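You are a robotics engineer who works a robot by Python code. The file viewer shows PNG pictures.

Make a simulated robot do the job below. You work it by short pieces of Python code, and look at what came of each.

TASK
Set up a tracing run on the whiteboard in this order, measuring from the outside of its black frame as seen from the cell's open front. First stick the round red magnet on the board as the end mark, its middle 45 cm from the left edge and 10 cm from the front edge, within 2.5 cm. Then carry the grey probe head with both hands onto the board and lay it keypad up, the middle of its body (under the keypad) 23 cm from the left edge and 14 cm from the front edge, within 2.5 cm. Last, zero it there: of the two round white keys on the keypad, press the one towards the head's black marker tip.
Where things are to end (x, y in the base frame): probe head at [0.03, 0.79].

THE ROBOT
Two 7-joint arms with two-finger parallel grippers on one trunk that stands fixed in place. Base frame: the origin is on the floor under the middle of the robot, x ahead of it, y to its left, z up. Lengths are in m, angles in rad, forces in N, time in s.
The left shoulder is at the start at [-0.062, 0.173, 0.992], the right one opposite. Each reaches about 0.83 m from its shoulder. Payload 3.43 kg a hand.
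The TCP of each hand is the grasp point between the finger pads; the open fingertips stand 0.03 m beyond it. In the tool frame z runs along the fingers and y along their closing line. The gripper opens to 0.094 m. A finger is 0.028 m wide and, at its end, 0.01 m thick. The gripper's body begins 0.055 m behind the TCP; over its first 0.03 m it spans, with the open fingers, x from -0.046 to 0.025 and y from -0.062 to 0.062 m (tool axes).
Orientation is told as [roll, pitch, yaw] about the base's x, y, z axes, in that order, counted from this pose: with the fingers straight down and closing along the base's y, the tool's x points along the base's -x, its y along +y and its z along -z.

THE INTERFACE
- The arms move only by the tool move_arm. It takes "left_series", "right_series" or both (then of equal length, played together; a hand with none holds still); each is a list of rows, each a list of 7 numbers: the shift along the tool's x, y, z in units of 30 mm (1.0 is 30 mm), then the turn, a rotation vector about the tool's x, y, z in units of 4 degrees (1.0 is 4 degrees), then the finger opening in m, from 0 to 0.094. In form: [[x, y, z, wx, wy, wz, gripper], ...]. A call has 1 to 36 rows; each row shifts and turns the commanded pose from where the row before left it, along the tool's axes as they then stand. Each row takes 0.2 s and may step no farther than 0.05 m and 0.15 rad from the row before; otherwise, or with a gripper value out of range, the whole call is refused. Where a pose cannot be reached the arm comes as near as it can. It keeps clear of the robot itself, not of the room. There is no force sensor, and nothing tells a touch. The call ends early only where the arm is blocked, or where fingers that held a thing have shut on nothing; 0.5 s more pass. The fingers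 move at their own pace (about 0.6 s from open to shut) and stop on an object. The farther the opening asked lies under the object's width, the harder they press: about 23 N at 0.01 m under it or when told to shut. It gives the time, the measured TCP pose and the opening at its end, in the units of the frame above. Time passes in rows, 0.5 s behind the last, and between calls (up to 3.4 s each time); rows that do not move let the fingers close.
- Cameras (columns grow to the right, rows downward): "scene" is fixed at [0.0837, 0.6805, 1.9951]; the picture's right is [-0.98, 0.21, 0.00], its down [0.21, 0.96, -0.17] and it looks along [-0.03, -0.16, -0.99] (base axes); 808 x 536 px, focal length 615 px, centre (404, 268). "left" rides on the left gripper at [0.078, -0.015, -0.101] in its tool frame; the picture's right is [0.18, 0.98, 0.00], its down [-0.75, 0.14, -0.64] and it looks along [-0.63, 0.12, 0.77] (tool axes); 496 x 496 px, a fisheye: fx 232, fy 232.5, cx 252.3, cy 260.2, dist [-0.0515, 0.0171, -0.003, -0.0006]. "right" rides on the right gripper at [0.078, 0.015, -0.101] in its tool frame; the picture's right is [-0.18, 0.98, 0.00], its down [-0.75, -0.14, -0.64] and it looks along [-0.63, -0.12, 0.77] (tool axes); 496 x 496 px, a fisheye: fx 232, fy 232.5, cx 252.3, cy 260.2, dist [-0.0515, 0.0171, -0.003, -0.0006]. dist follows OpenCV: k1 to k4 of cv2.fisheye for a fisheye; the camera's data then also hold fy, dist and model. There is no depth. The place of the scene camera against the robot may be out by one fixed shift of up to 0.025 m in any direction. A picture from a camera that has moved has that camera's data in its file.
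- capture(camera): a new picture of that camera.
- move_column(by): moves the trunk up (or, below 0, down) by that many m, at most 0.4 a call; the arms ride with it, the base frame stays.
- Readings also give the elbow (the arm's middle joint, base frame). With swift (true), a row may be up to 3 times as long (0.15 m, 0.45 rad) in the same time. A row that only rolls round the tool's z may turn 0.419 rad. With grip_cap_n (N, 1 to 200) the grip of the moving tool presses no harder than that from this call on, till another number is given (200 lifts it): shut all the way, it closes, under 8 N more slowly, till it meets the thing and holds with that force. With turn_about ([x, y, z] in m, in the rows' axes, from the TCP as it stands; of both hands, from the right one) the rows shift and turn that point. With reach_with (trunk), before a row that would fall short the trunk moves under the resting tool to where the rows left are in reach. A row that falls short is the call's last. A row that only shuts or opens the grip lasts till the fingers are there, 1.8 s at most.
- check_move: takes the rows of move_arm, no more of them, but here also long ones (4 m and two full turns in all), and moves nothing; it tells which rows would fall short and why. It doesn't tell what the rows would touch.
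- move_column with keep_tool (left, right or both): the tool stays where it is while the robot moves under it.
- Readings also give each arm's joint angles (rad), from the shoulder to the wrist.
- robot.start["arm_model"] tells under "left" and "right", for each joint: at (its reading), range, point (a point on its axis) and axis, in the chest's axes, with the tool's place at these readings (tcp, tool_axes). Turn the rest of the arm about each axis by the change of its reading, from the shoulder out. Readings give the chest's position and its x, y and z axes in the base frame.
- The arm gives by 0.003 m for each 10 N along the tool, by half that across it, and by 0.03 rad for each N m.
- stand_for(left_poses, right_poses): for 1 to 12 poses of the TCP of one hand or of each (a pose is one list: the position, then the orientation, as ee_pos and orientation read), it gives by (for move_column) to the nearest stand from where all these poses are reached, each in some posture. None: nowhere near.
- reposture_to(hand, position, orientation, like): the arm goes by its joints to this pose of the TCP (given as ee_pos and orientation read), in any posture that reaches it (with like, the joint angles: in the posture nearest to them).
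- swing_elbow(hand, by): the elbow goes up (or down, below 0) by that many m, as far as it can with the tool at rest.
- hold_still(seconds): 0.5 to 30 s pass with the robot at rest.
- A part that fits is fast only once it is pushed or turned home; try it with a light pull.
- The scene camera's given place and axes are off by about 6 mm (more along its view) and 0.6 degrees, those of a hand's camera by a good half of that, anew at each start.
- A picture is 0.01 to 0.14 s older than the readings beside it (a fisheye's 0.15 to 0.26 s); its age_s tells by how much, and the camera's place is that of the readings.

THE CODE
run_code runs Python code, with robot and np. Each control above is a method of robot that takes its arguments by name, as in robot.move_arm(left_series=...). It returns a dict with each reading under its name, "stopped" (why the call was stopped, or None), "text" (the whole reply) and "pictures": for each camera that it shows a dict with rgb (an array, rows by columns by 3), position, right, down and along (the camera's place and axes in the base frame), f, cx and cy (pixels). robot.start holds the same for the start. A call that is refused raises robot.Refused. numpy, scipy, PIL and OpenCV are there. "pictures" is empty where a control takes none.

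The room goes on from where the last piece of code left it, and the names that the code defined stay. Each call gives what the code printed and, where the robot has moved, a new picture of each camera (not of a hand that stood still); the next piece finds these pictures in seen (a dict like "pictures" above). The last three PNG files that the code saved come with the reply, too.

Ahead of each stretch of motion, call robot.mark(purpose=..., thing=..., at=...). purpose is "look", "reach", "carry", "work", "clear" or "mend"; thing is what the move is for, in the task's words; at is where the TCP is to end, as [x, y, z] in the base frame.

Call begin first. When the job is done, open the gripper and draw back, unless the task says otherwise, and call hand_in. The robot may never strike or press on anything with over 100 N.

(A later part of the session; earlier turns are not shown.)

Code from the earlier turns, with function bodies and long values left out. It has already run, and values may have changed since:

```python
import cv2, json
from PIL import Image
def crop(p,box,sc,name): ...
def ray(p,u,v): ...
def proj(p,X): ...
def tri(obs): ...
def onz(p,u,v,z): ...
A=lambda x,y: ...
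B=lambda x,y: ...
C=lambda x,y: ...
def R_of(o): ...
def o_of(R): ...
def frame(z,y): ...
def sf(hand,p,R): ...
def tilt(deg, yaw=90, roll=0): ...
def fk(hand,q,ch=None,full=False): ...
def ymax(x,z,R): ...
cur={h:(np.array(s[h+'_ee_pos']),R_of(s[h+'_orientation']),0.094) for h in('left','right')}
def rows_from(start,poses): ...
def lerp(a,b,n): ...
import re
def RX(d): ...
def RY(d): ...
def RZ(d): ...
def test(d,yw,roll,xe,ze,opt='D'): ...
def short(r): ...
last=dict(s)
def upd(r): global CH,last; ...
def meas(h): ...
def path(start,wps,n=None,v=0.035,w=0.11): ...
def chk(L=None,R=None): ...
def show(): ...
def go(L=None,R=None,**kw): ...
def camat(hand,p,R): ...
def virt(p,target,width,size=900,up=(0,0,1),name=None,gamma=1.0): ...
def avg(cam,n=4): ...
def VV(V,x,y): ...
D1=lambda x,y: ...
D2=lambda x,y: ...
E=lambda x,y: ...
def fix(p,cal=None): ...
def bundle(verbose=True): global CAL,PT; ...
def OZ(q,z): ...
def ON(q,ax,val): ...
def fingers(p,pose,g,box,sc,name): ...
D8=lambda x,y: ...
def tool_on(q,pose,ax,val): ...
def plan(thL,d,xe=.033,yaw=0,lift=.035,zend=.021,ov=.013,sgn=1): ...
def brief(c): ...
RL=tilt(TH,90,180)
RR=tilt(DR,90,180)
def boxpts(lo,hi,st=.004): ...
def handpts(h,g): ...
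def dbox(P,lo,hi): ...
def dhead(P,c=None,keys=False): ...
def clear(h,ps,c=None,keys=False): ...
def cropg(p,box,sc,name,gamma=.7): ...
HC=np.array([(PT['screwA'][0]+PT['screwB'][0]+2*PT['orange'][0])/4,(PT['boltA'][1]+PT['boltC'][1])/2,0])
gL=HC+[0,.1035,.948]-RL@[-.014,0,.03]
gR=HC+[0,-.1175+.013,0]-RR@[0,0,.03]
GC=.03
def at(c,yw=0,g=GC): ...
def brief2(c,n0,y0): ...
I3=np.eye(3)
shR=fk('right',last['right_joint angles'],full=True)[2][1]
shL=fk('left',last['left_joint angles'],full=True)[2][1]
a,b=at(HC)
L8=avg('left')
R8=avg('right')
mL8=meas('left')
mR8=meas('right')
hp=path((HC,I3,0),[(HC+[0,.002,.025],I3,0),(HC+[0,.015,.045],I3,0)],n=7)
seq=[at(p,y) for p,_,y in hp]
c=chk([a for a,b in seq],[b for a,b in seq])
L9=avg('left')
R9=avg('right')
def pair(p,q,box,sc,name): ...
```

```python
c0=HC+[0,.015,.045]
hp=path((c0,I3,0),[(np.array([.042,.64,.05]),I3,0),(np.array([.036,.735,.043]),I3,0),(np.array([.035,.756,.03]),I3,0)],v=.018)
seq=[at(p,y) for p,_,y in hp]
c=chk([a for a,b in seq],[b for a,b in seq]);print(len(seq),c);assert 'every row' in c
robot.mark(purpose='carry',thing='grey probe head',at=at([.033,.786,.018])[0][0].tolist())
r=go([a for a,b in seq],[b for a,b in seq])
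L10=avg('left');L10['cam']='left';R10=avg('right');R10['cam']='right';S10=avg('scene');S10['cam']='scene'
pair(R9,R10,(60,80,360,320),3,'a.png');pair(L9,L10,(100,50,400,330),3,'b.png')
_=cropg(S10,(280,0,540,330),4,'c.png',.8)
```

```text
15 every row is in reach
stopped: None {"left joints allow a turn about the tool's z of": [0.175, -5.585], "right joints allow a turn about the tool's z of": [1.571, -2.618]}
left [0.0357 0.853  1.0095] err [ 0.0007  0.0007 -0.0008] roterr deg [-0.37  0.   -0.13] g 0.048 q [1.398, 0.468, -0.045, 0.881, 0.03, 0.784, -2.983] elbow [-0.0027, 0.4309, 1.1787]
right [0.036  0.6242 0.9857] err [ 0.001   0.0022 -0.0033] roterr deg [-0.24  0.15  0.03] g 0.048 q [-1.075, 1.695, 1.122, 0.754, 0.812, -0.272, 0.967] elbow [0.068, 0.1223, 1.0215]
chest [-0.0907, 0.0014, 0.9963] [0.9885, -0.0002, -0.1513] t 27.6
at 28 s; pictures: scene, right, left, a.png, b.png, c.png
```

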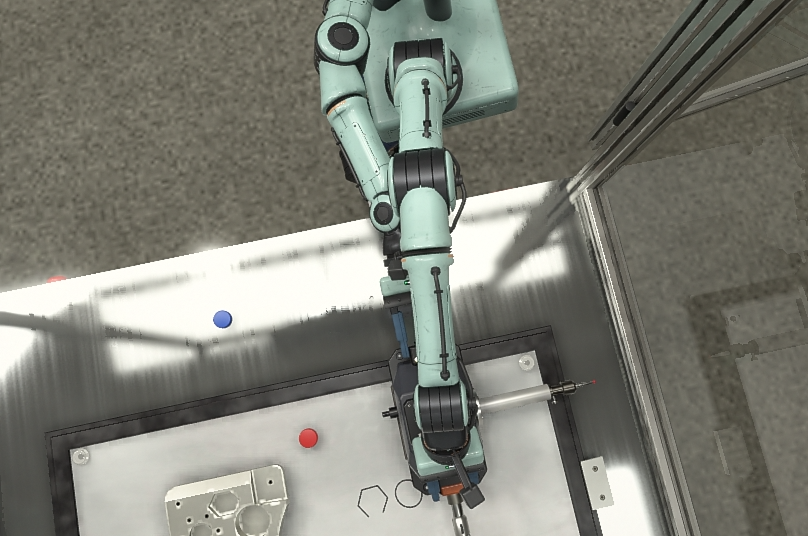

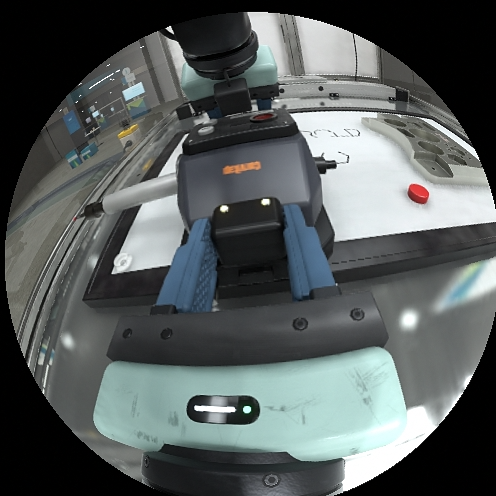

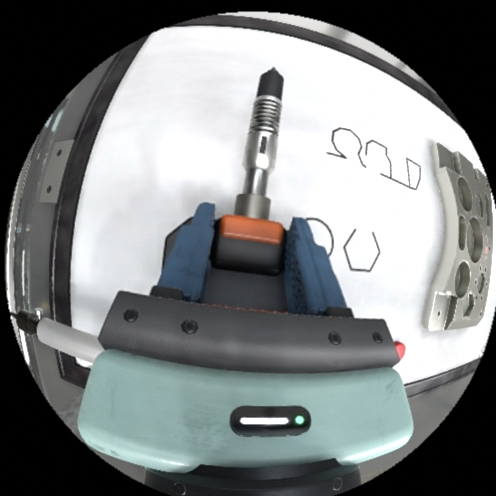

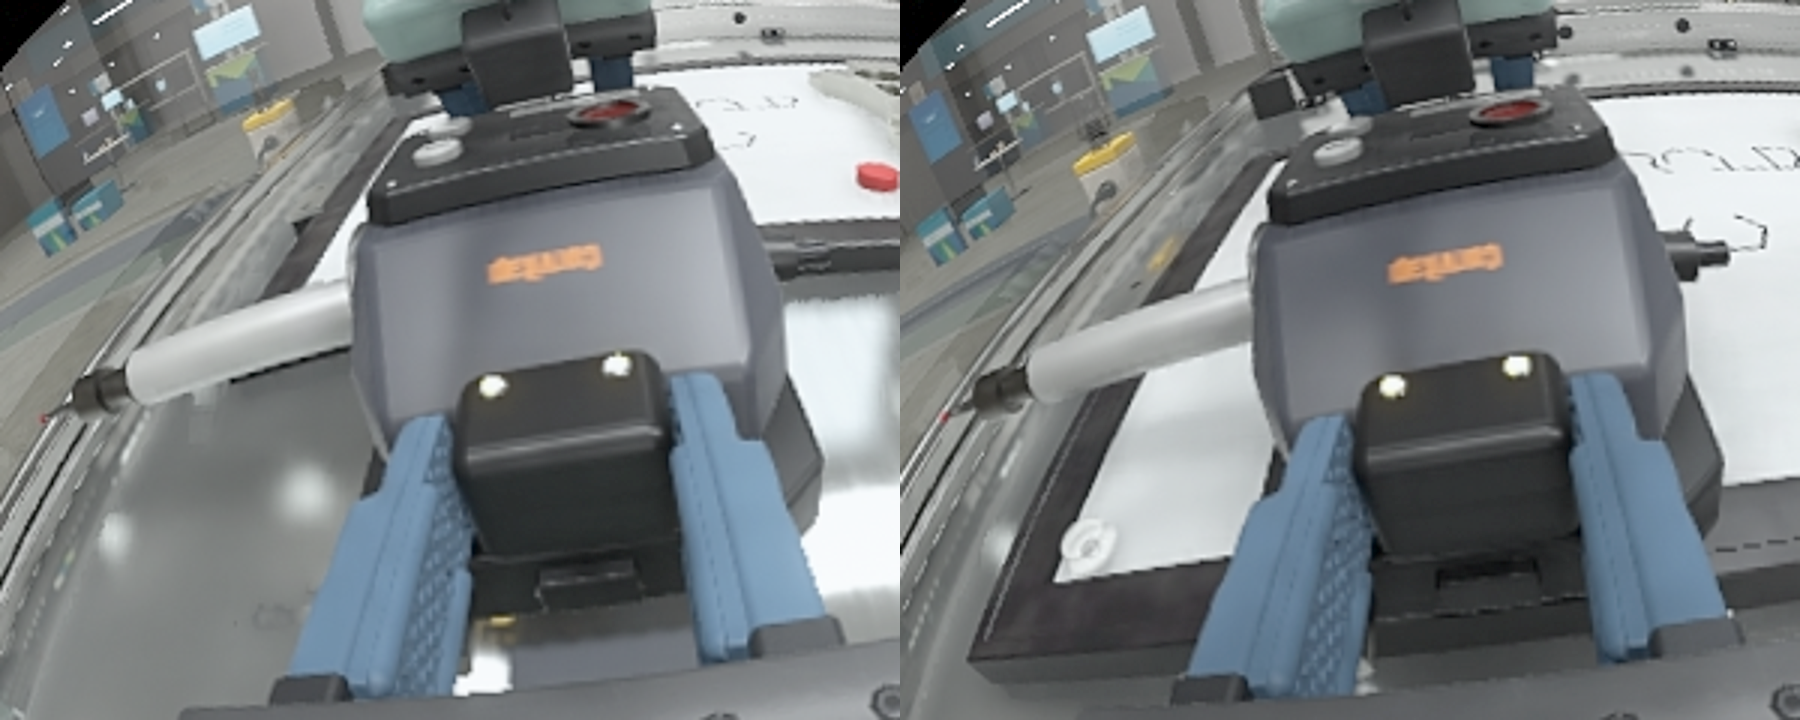

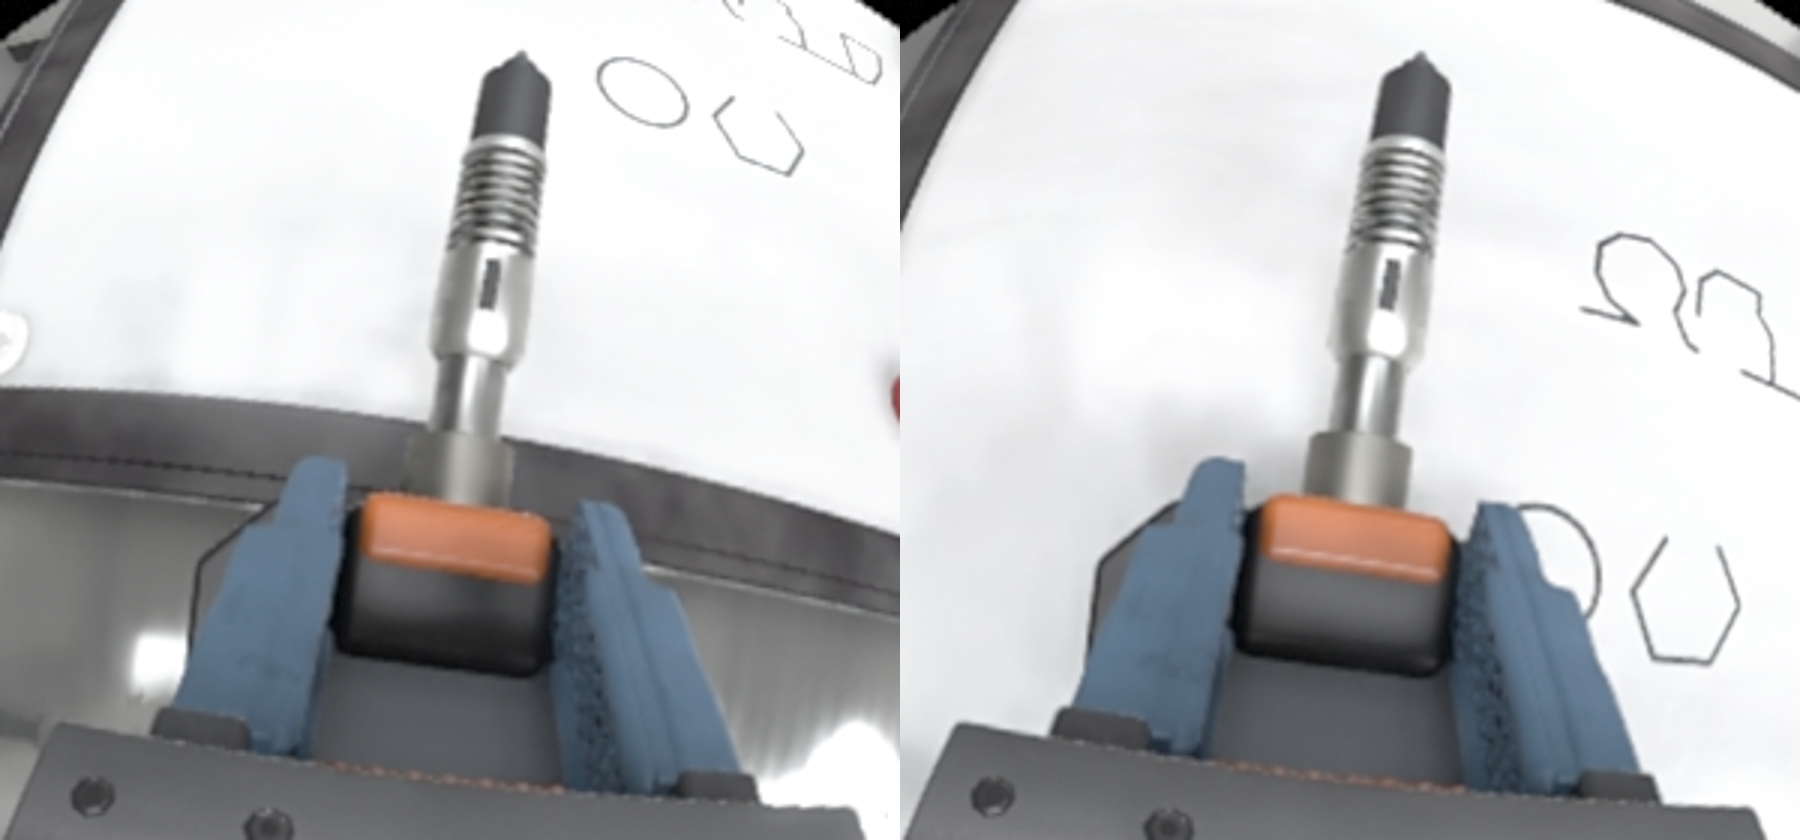

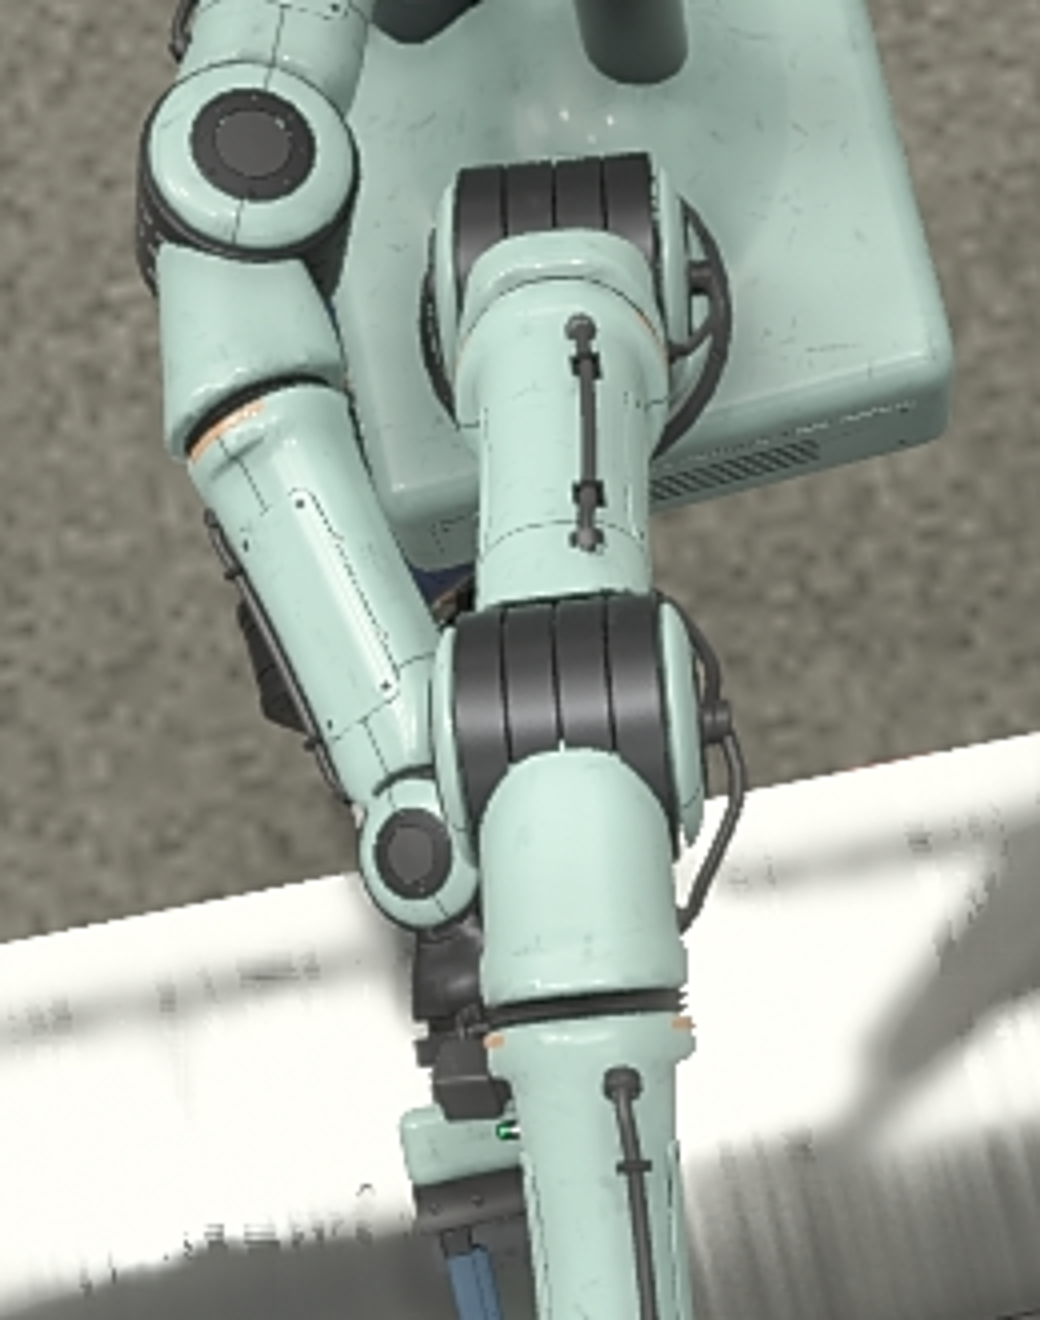

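```python
for y in(.764,.768,.77,.772,.775,.78):
    a,b=at([.035,y,.013]);print(y,chk([a],[b]))
G10=lambda x,y:(L10,100+(x-900+.5)/3-.5,50+(y+.5)/3-.5)
G9=lambda x,y:(L9,100+(x+.5)/3-.5,50+(y+.5)/3-.5)
G8=lambda x,y:(L8,100+(x+.5)/3-.5,50+(y+.5)/3-.5)
def T(o): return tri([(fix(p),u,v) for p,u,v in o])
print(T([G10(1632,594),G9(714,119),G8(746,48)]))
print(T([G10(1711,663),G9(789,175),G8(830,109)]))
print(T([G10(1739,604),G9(804,150),G8(840,89)]))
print(T([(S10,373.5,485.5),G10(1682,661)]))
```

```text
0.764 every row is in reach
0.768 every row is in reach
0.77 right hand would fall short: row 1 (row 1: the arm would meet the other arm; short by 0.007 m and 0.0 rad)
0.772 right hand would fall short: row 1 (row 1: the arm would meet the other arm; short by 0.01 m and 0.0 rad)
0.775 right hand would fall short: row 1 (row 1: the arm would meet the other arm; short by 0.014 m and 0.0 rad)
0.78 right hand would fall short: row 1 (row 1: the arm would meet the other arm; short by 0.018 m and 0.0 rad)
(array([0.1419, 0.8757, 0.9134]), [0.0012, 0.0002, 0.0012])
(array([0.182 , 0.8558, 0.9149]), [0.0007, 0.0005, 0.0006])
(array([0.1936, 0.8804, 0.913 ]), [0.0009, 0.001, 0.0015])
(array([0.1608, 0.8535, 0.9257]), [0.0015, 0.0015])
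at 28 s; pictures: scene
```

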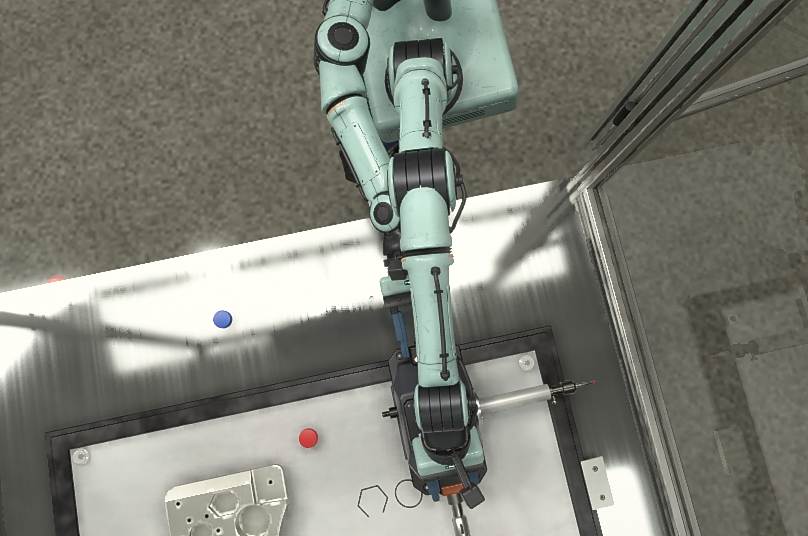

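```python
hp=[[.035,.759,.028],[.035,.7635,.025],[.035,.767,.021],[.035,.7675,.017],[.035,.7675,.0145],[.035,.7675,.0128]]
seq=[at(p) for p in hp]
pL=[a for a,b in seq];pR=[(b[0]+[0,0,.001],b[1],b[2]) for a,b in seq]
c=chk(pL,pR);print(c);assert 'every row' in c
robot.mark(purpose='carry',thing='grey probe head',at=pL[-1][0].tolist())
r=go(pL,pR)
print('head by left',meas('left')[0]-mL8[0]+HC,'by right',meas('right')[0]-mR8[0]+HC)
L11=avg('left');L11['cam']='left';R11=avg('right');R11['cam']='right';S11=avg('scene');S11['cam']='scene'
pair(R10,R11,(60,80,360,320),3,'a.png');pair(L10,L11,(100,50,400,330),3,'b.png')
_=cropg(S11,(280,0,540,250),4,'c.png',.8)
def shift(p,q,u,v,h=12):
    a=cv2.cvtColor(p['rgb'],cv2.COLOR_RGB2GRAY).astype(np.float32);b=cv2.cvtColor(q['rgb'],cv2.COLOR_RGB2GRAY).astype(np.float32)
    t=cv2.resize(a[v-h:v+h,u-h:u+h],None,fx=8,fy=8,interpolation=cv2.INTER_CUBIC);w=cv2.resize(b[v-h-8:v+h+8,u-h-8:u+h+8],None,fx=8,fy=8,interpolation=cv2.INTER_CUBIC)
    return np.array(cv2.minMaxLoc(cv2.matchTemplate(w,t,cv2.TM_CCOEFF_NORMED))[3])/8-8
print(shift(R10,R11,242,168),shift(R10,R11,224,208),shift(L10,L11,270,82),shift(L10,L11,232,232))
```

```text
every row is in reach
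stopped: None {"left joints allow a turn about the tool's z of": [0.0, -6.109], "right joints allow a turn about the tool's z of": [0.349, 0.0]}
left [0.0346 0.863  0.9952] err [-0.0004 -0.0008  0.0021] roterr deg [-0.03 -0.    0.05] g 0.048 q [1.4, 0.524, -0.044, 0.822, 0.03, 0.78, -2.981] elbow [-0.0023, 0.4398, 1.1658]
right [0.0355 0.6346 0.972 ] err [ 0.0005  0.0011 -0.0008] roterr deg [-0.19  0.06 -0.07] g 0.048 q [-1.121, 1.794, 1.286, 0.6, 0.941, -0.253, 0.656] elbow [0.0461, 0.1318, 1.0033]
chest [-0.0915, 0.0016, 0.997] [0.9884, -0.0001, -0.1516] t 29.5
head by left [0.0333 0.7666 0.0148] by right [0.034 0.768 0.014]
[0. 0.] [0. 0.] [0.    0.625] [-0.125  0.   ]
at 30 s; pictures: scene, right, left, a.png, b.png, c.png
```

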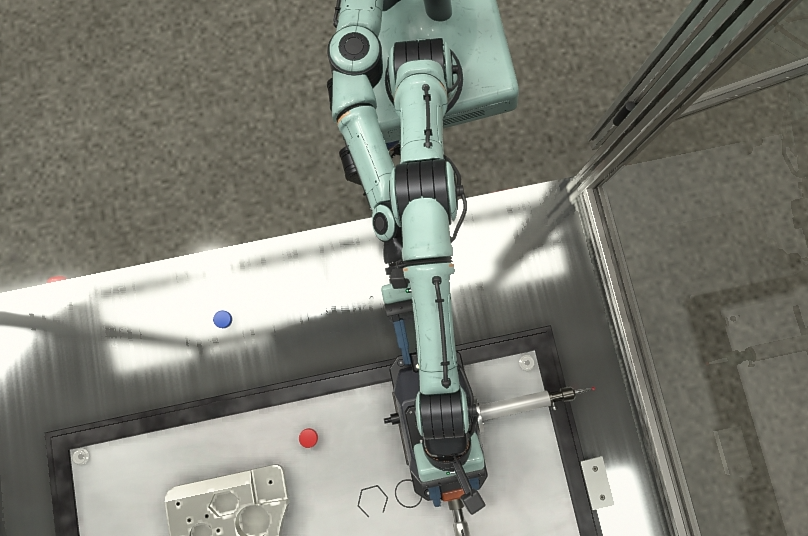

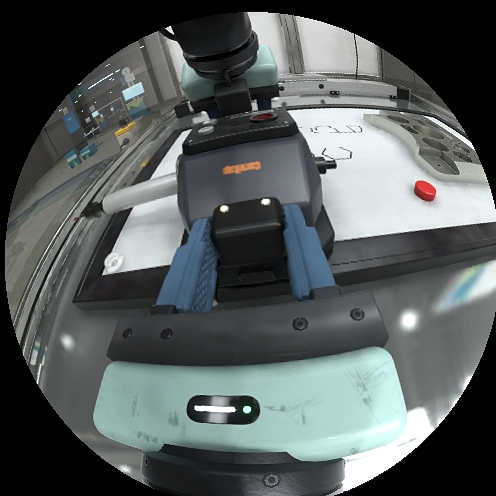

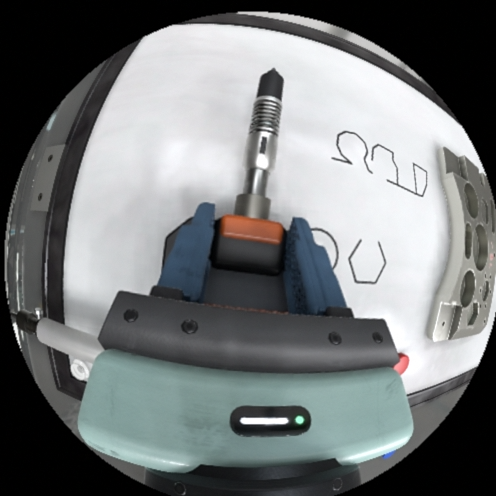

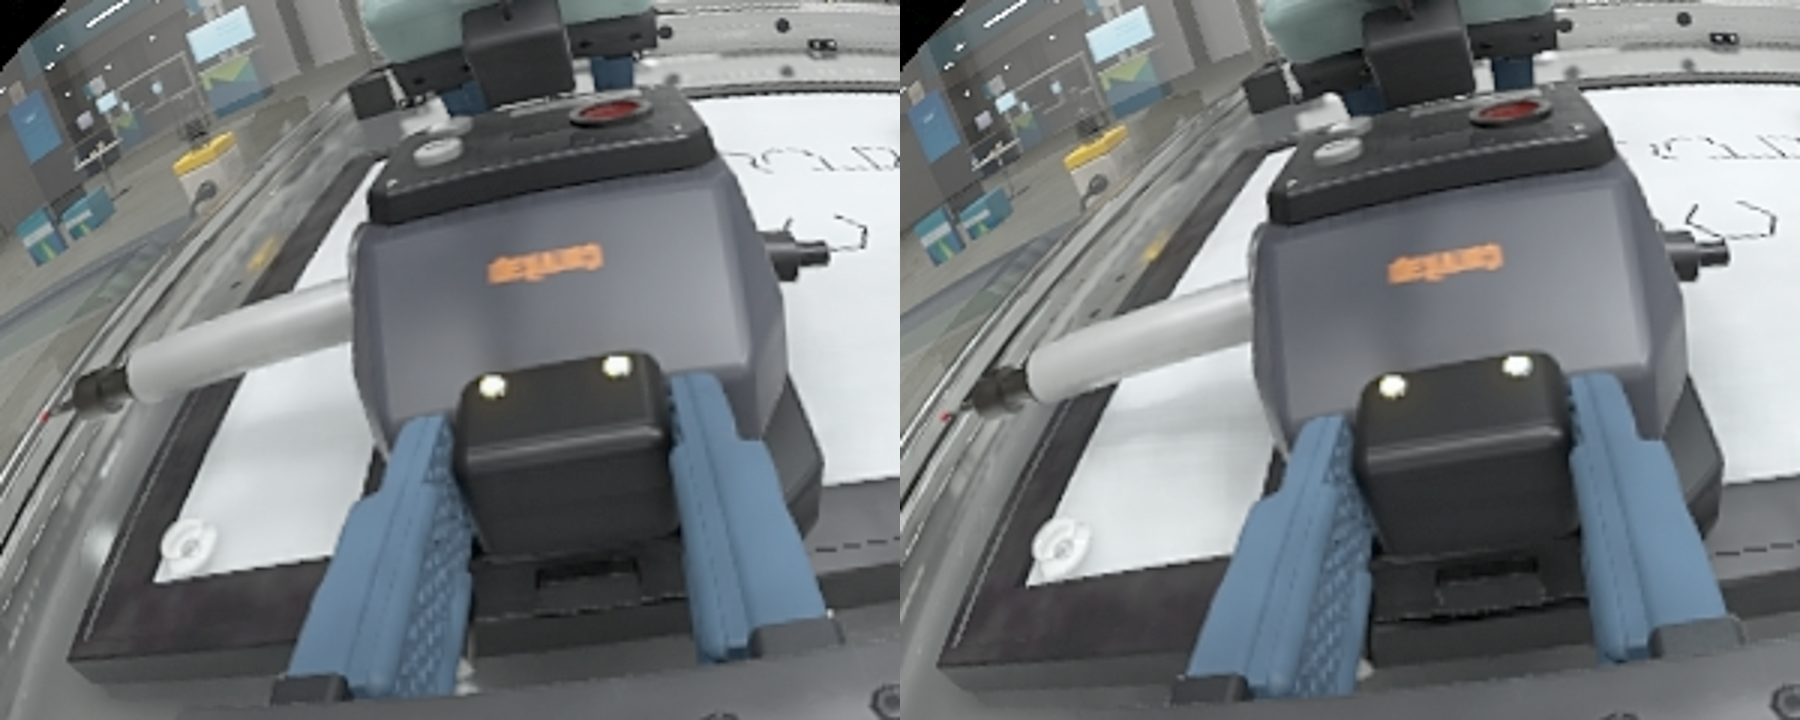

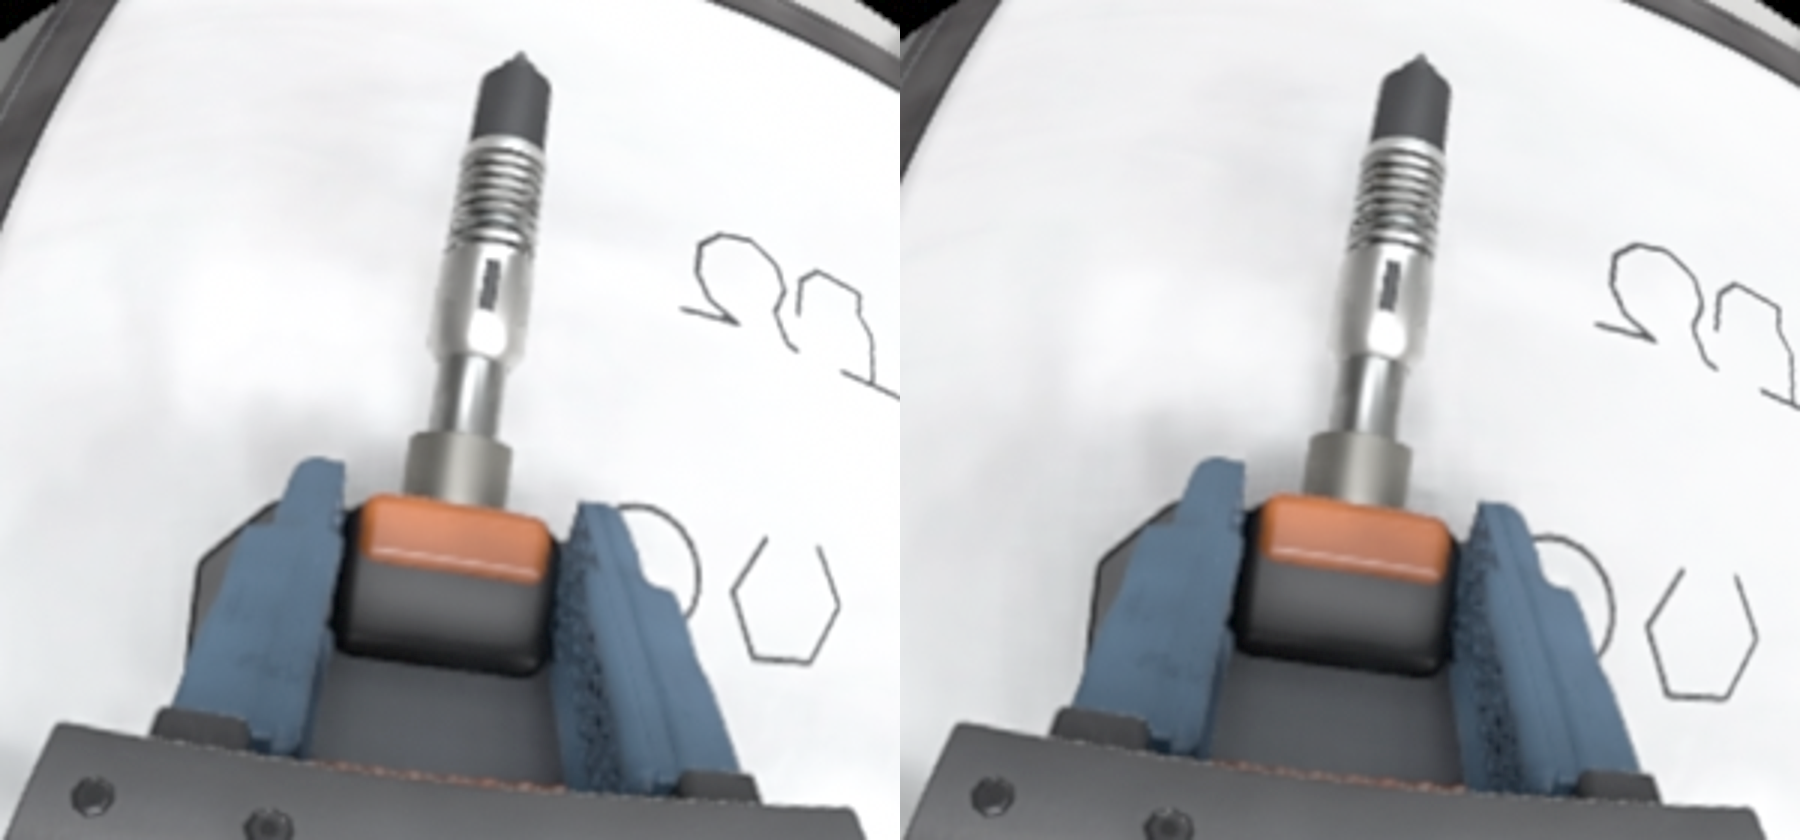

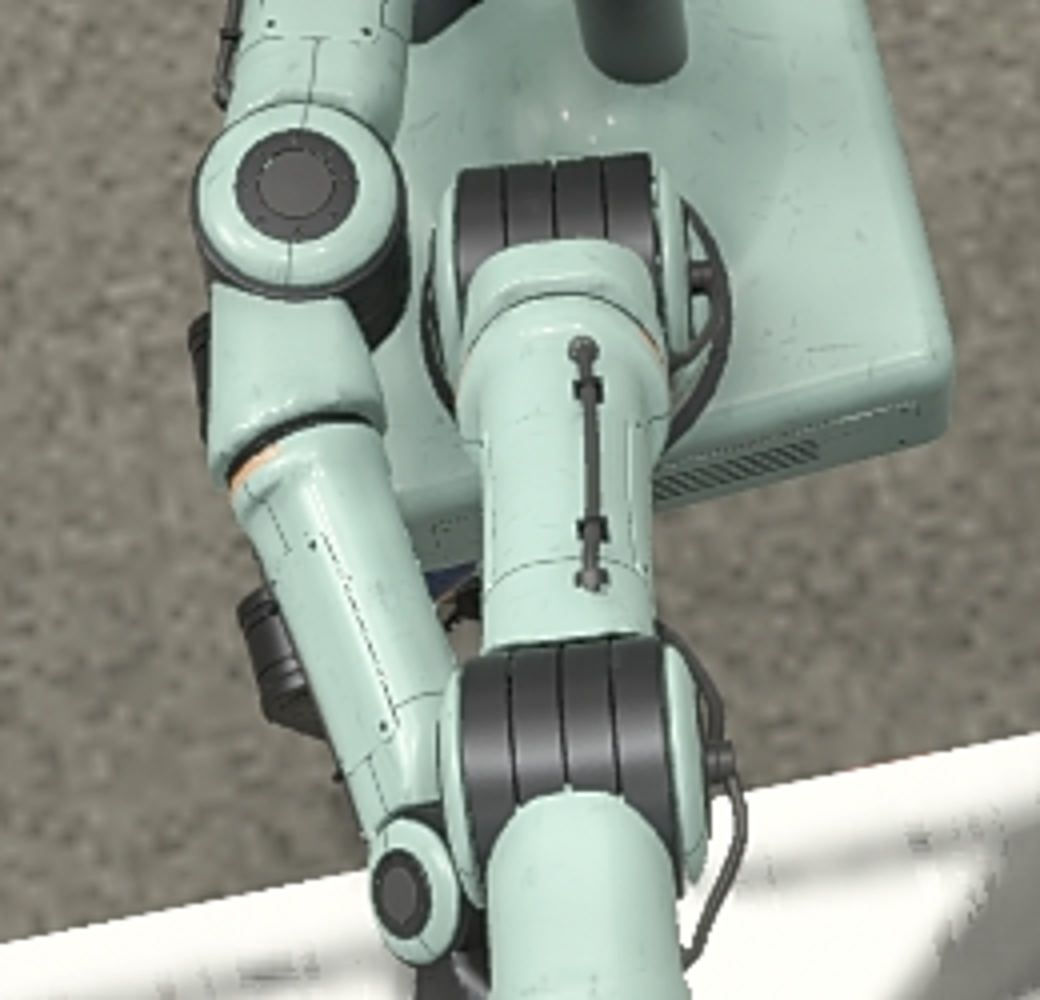

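```python
ys=[.7675,.7695,.7725,.776,.780,.7835,.7855];zs=[.0128,.0138,.0145,.0145,.0145,.0145,.0142];gs=[.048,.048,.048,.048,.056,.062,.062]
pL=[at([.0345,y,z])[0] for y,z in zip(ys,zs)];pL[0]=cur['left']
pR=[(cur['right'][0],RR,g) for g in gs]
c=chk(pL,pR);print(c);assert 'every row' in c
robot.mark(purpose='carry',thing='grey probe head',at=pL[-1][0].tolist())
r=go(pL,pR)
print('head by left',meas('left')[0]-mL8[0]+HC)
L12=avg('left');L12['cam']='left';R12=avg('right');R12['cam']='right';S12=avg('scene');S12['cam']='scene'
print(shift(L8,L12,270,82),shift(L8,L12,232,232))
F3=cropg(R12,(60,80,360,320),5,'a.png')
```

```text
every row is in reach
stopped: None {"left joints allow a turn about the tool's z of": [0.0, -6.109], "right joints allow a turn about the tool's z of": [0.349, 0.0]}
left [0.0333 0.8813 0.9953] err [-0.0012 -0.0005  0.0008] roterr deg [-0.37  0.14 -0.14] g 0.048 q [1.419, 0.649, -0.037, 0.574, 0.037, 0.909, -2.991] elbow [-0.0078, 0.4603, 1.1286]
right [0.0361 0.6348 0.9711] err [ 0.0011  0.0013 -0.0017] roterr deg [0.1  0.02 0.04] g 0.0616 q [-1.119, 1.796, 1.285, 0.604, 0.925, -0.248, 0.67] elbow [0.0464, 0.133, 1.0017]
chest [-0.0916, 0.0012, 0.997] [0.9884, -0.0001, -0.1516] t 31.6
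head by left [0.032  0.7849 0.0149]
[ 1.125 -0.375] [0.25 0.25]
at 32 s; pictures: scene, right, left, a.png
```

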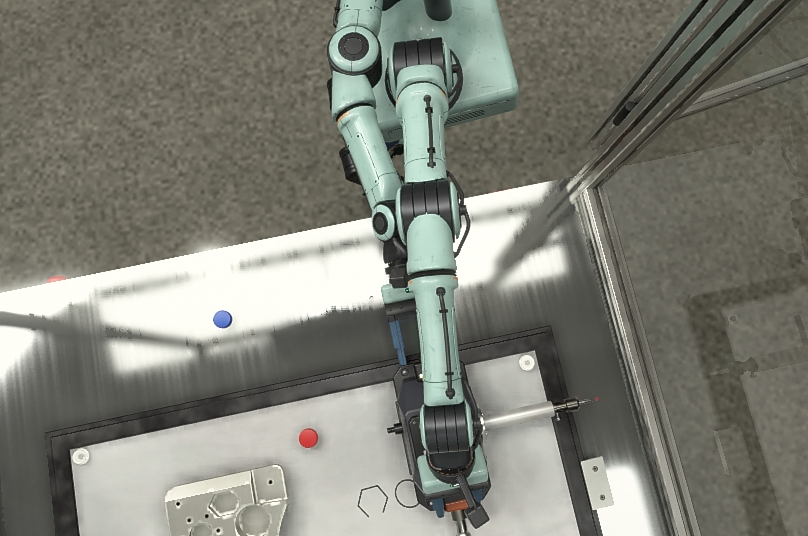

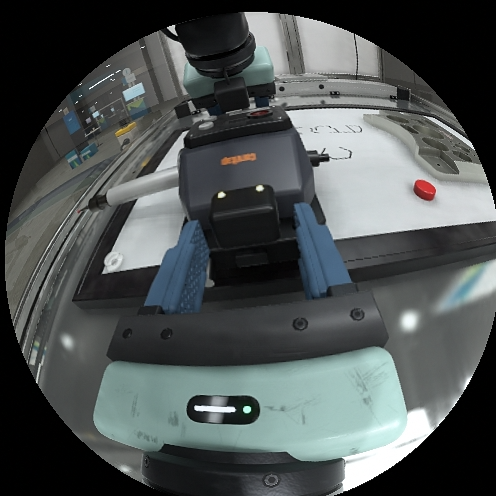

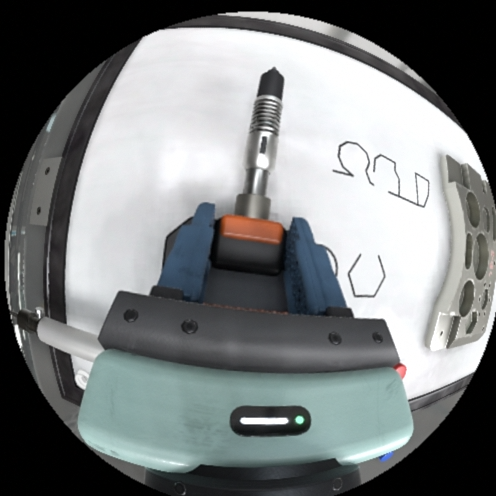

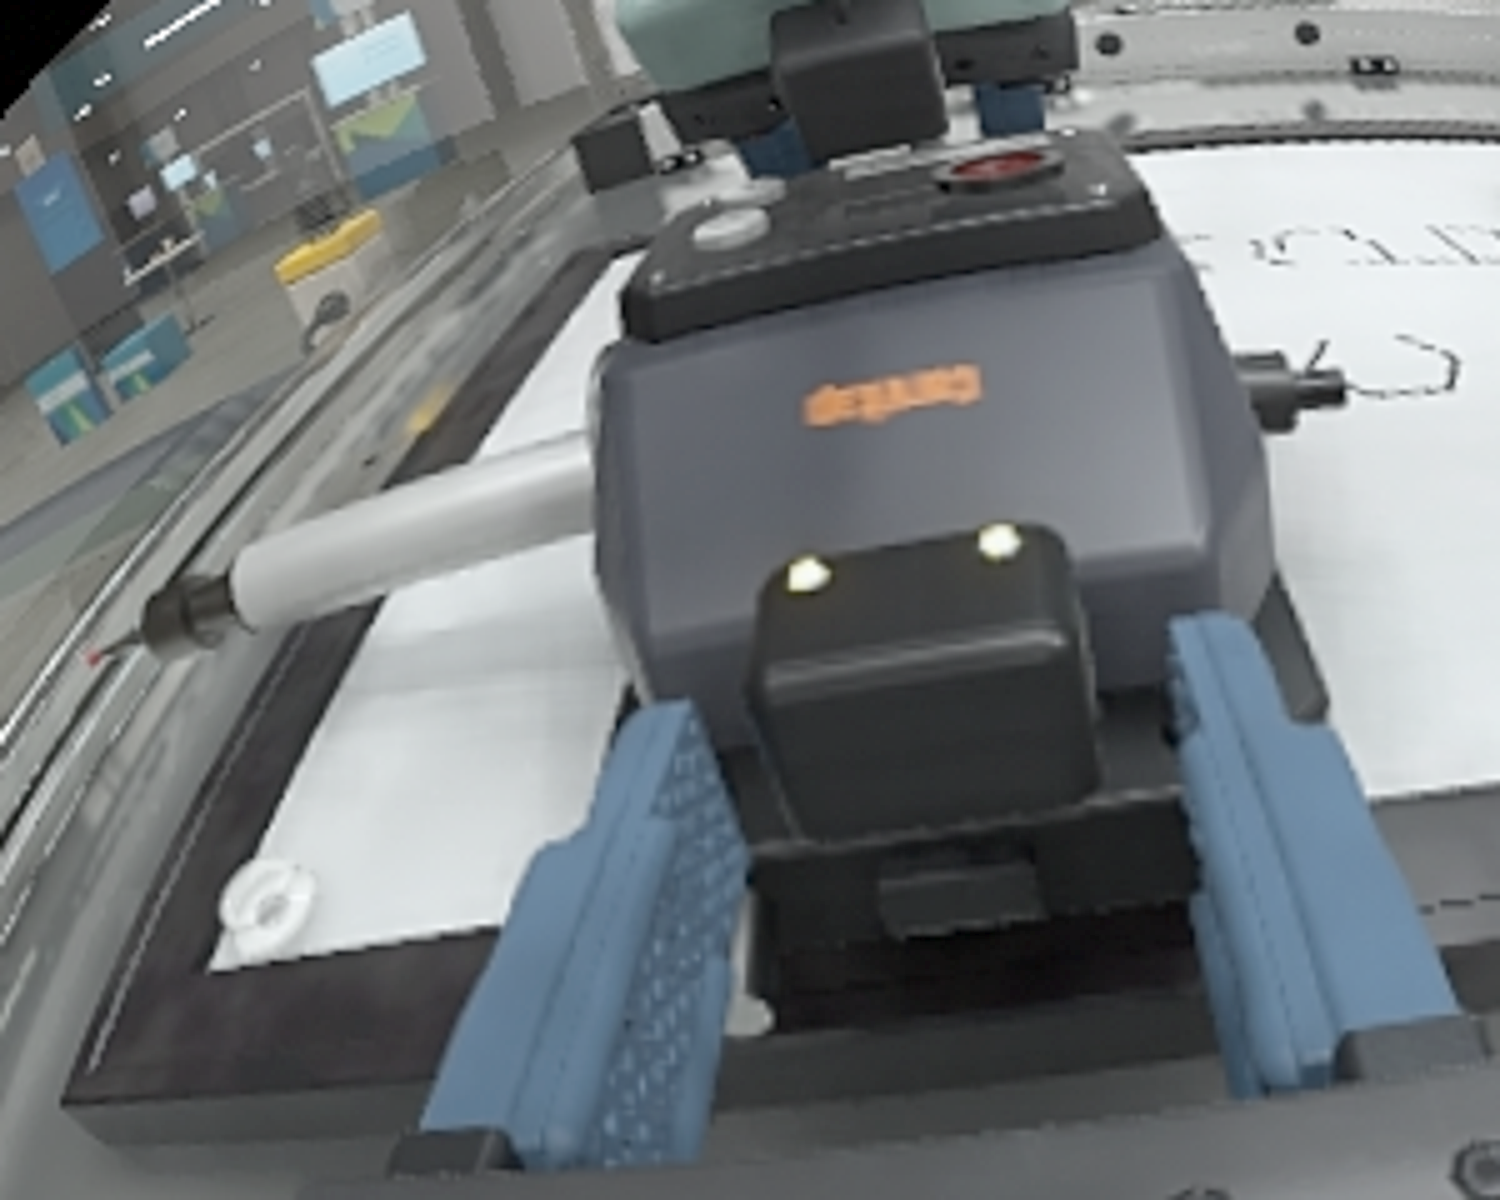

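```python
H2=np.array([.032,.785,.0145])
key=PT['keyF']-HC+H2;print('key',key,OZ(F3(745,186),key[2]),OZ(F3(999,541),.9636+.0145),OZ(F3(808,574),.9636+.0145))
RP=tilt(35,98,180)
corner=np.array([-.013,0,.029])
hov=key+[0,0,.022]-RP@corner
l0=cur['left'];r0=cur['right']
pL=[(l0[0],RL,.06)]+path((l0[0],RL,.06),[(l0[0]+[0,-.016,.03],RL,.06)],n=4)
pR=path(r0,[(r0[0]+[.006,-.04,.006],RR,.062)],n=5)
pL2=path(pL[-1],[(l0[0]+[-.012,-.052,.072],tilt(36,94,180),.02),(hov,RP,0)],n=9)
pR2=path(pR[-1],[(np.array([.09,.52,1.02]),RR,.062)],n=9)
c=chk(pL+pL2,pR+pR2);print(c,clear('left',pL,H2),clear('left',pL2,H2),hov)
assert 'every row' in c and min(clear('left',pL2,H2).values())>.012
robot.mark(purpose='clear',thing='grey probe head',at=pL[-1][0].tolist())
r=go(pL,pR);assert r['stopped'] is None
robot.mark(purpose='reach',thing='round white key towards the marker tip',at=(key-RP@corner).tolist())
r=go(pL2,pR2)
L13=avg('left');L13['cam']='left';R13=avg('right');R13['cam']='right';S13=avg('scene');S13['cam']='scene';mL13=meas('left')
Vr=virt(fix(R13),key+[.02,0,.005],.16,1000,name='a.png',gamma=.8)
F4=cropg(L13,(110,100,400,340),4,'b.png')
```

```text
key [0.0046 0.7958 1.0158] [0.0049 0.7897 1.0158] [0.0472 0.6858 0.9781] [0.0192 0.6859 0.9781]
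every row is in reach {'fing': 0.0046, 'body': 0.006, 'cam': 0.1048} {'fing': 0.019, 'body': 0.0382, 'cam': 0.1301} [0.0054 0.7899 1.069 ]
stopped: None {"left joints allow a turn about the tool's z of": [0.0, -6.109], "right joints allow a turn about the tool's z of": [2.618, -3.316]}
left [0.0349 0.8652 1.0252] err [ 0.0004 -0.0006  0.0007] roterr deg [ 0.09 -0.05 -0.16] g 0.06 q [1.415, 0.543, -0.035, 0.688, 0.033, 0.894, -2.991] elbow [-0.007, 0.4474, 1.1585]
right [0.0435 0.5928 0.9775] err [ 0.0025 -0.0007 -0.0013] roterr deg [0.21 0.02 0.04] g 0.0616 q [-0.885, 1.787, 1.381, 1.028, 0.569, -0.447, 0.904] elbow [0.1124, 0.1018, 0.9831]
chest [-0.0919, -0.0015, 0.9965] [0.9884, 0.0, -0.1516] t 33.3
stopped: None {"left joints allow a turn about the tool's z of": [0.175, -6.109], "right joints allow a turn about the tool's z of": [2.618, -5.236]}
left [0.0053 0.7903 1.0695] err [-0.0001  0.0004  0.0005] roterr deg [-0.07 -0.25 -0.15] g 0.0 q [1.389, 0.218, -0.093, 1.114, -0.019, 0.857, -2.857] elbow [-0.0093, 0.3766, 1.2388]
right [0.0921 0.5204 1.0188] err [ 0.0021  0.0004 -0.0012] roterr deg [0.21 0.02 0.04] g 0.0616 q [-0.62, 1.632, 1.374, 1.408, 0.648, -0.56, 0.911] elbow [0.185, 0.0396, 1.006]
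chest [-0.0919, -0.0016, 0.9965] [0.9884, 0.0, -0.1516] t 35.7
at 36 s; pictures: scene, right, left, a.png, b.png
```

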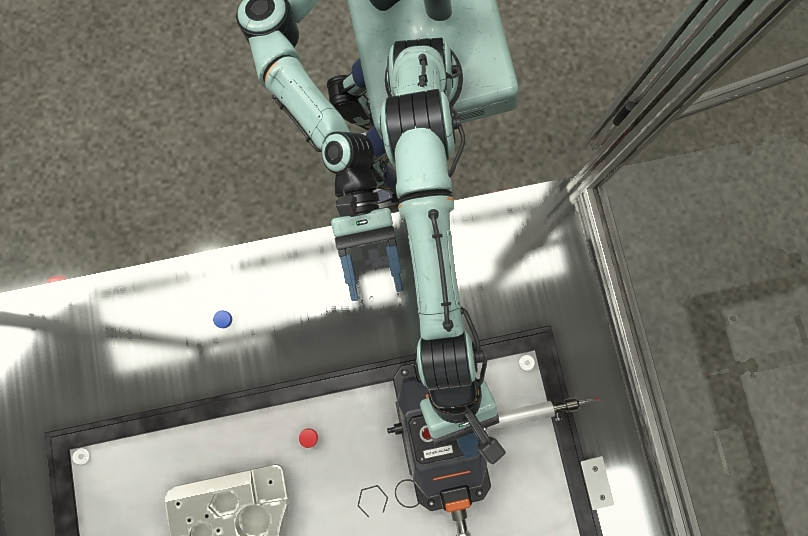

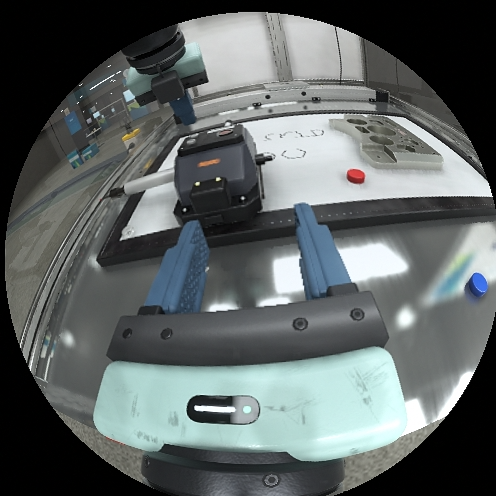

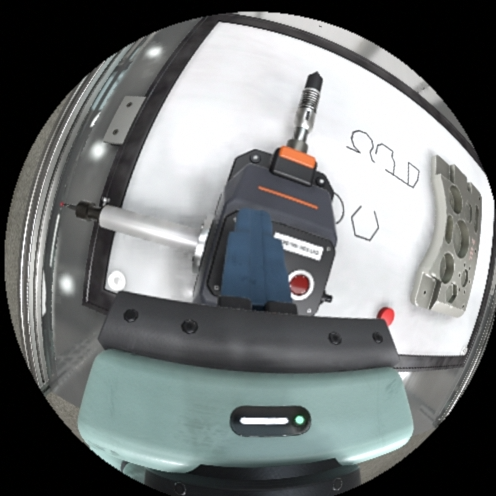

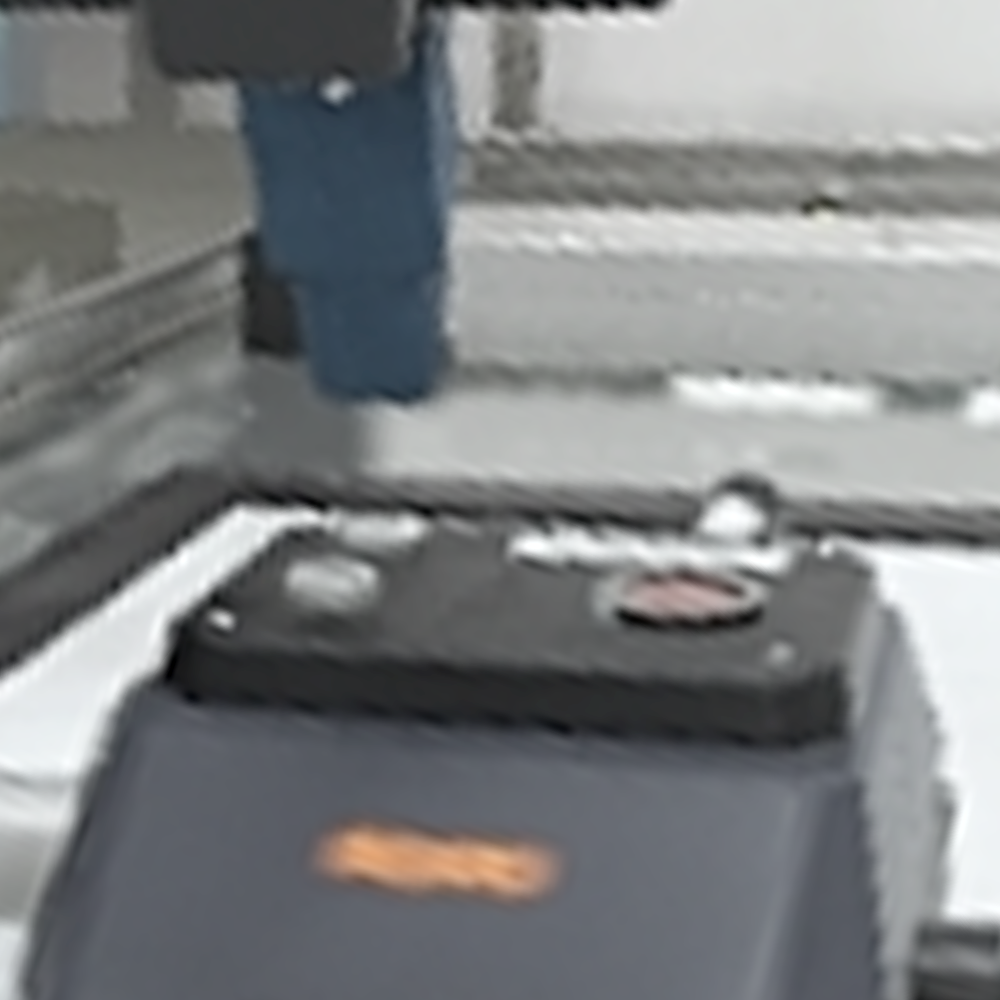

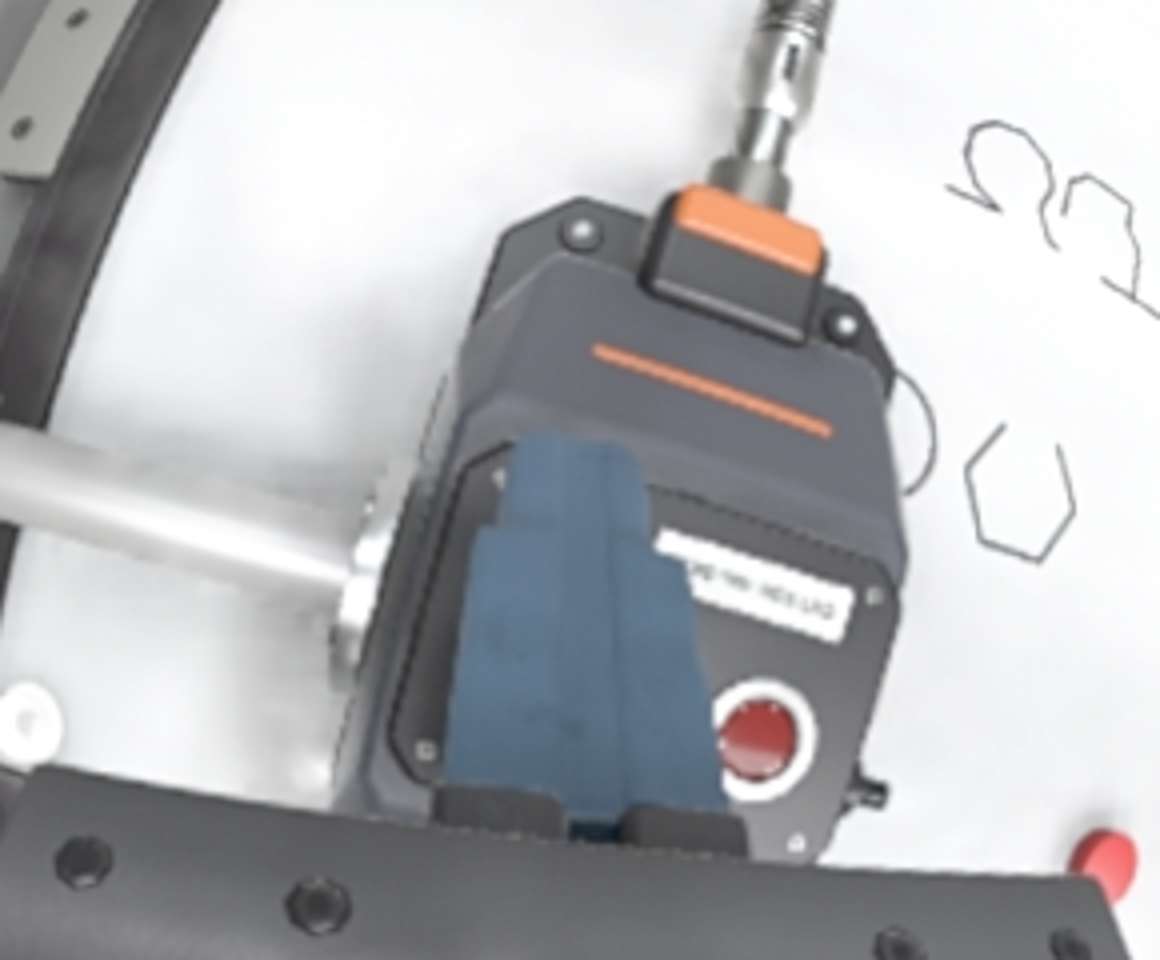

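```python
zk=.9968+.0145
sc={k:OZ(F4(*q),zk) for k,q in dict(kpNL=(426,750),kpNR=(797,842),kpFR=(875,596)).items()};print(sc)
d=np.mean([sc[k]-PT[k] for k in sc],0);key2=PT['keyF']+d;print('key',key2,'head',HC+d)
assert np.linalg.norm(key2-key)<.004
key=(key+key2)/2
tp=key-RP@corner
pL=[(tp+[0,0,z],RP,0) for z in(.018,.011,.005,.001,-.002,-.005,-.007)]
c=chk(pL);print(c);assert 'every row' in c
robot.mark(purpose='work',thing='round white key towards the marker tip',at=pL[-1][0].tolist())
r=go(pL)
R14=avg('right',2);R14['cam']='right';L14=avg('left',2);L14['cam']='left'
print('corner z',(meas('left')[0]+meas('left')[1]@corner)-key)
Vr=virt(fix(R14),key+[.02,0,.005],.16,1000,name='a.png',gamma=.8)
F4b=cropg(L14,(110,100,400,340),4,'b.png')
```

```text
{'kpNL': array([-0.0088,  0.7569,  1.0113]), 'kpNR': array([0.0743, 0.7572, 1.0113]), 'kpFR': array([0.0746, 0.8137, 1.0113])}
key [0.0051 0.7969 1.0158] head [0.0325 0.7861 0.0145]
every row is in reach
stopped: None {"left joints allow a turn about the tool's z of": [0.175, -6.283]}
left [0.0051 0.7907 1.0476] err [-0.0006  0.0003  0.0076] roterr deg [ 0.67 -0.19 -0.19] g 0.0 q [1.375, 0.218, -0.094, 1.192, -0.033, 0.766, -2.84] elbow [-0.0105, 0.3728, 1.2385]
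right [0.0907 0.5194 1.0192] err [ 0.0007 -0.0006 -0.0008] roterr deg [0.21 0.02 0.04] g 0.0616 q [-0.621, 1.632, 1.374, 1.408, 0.648, -0.56, 0.911] elbow [0.185, 0.0396, 1.006]
chest [-0.0911, -0.0005, 0.9952] [0.9885, 0.0001, -0.1515] t 37.4
corner z [-0.0005  0.0006  0.0006]
at 37 s; pictures: scene, left, a.png, b.png
```

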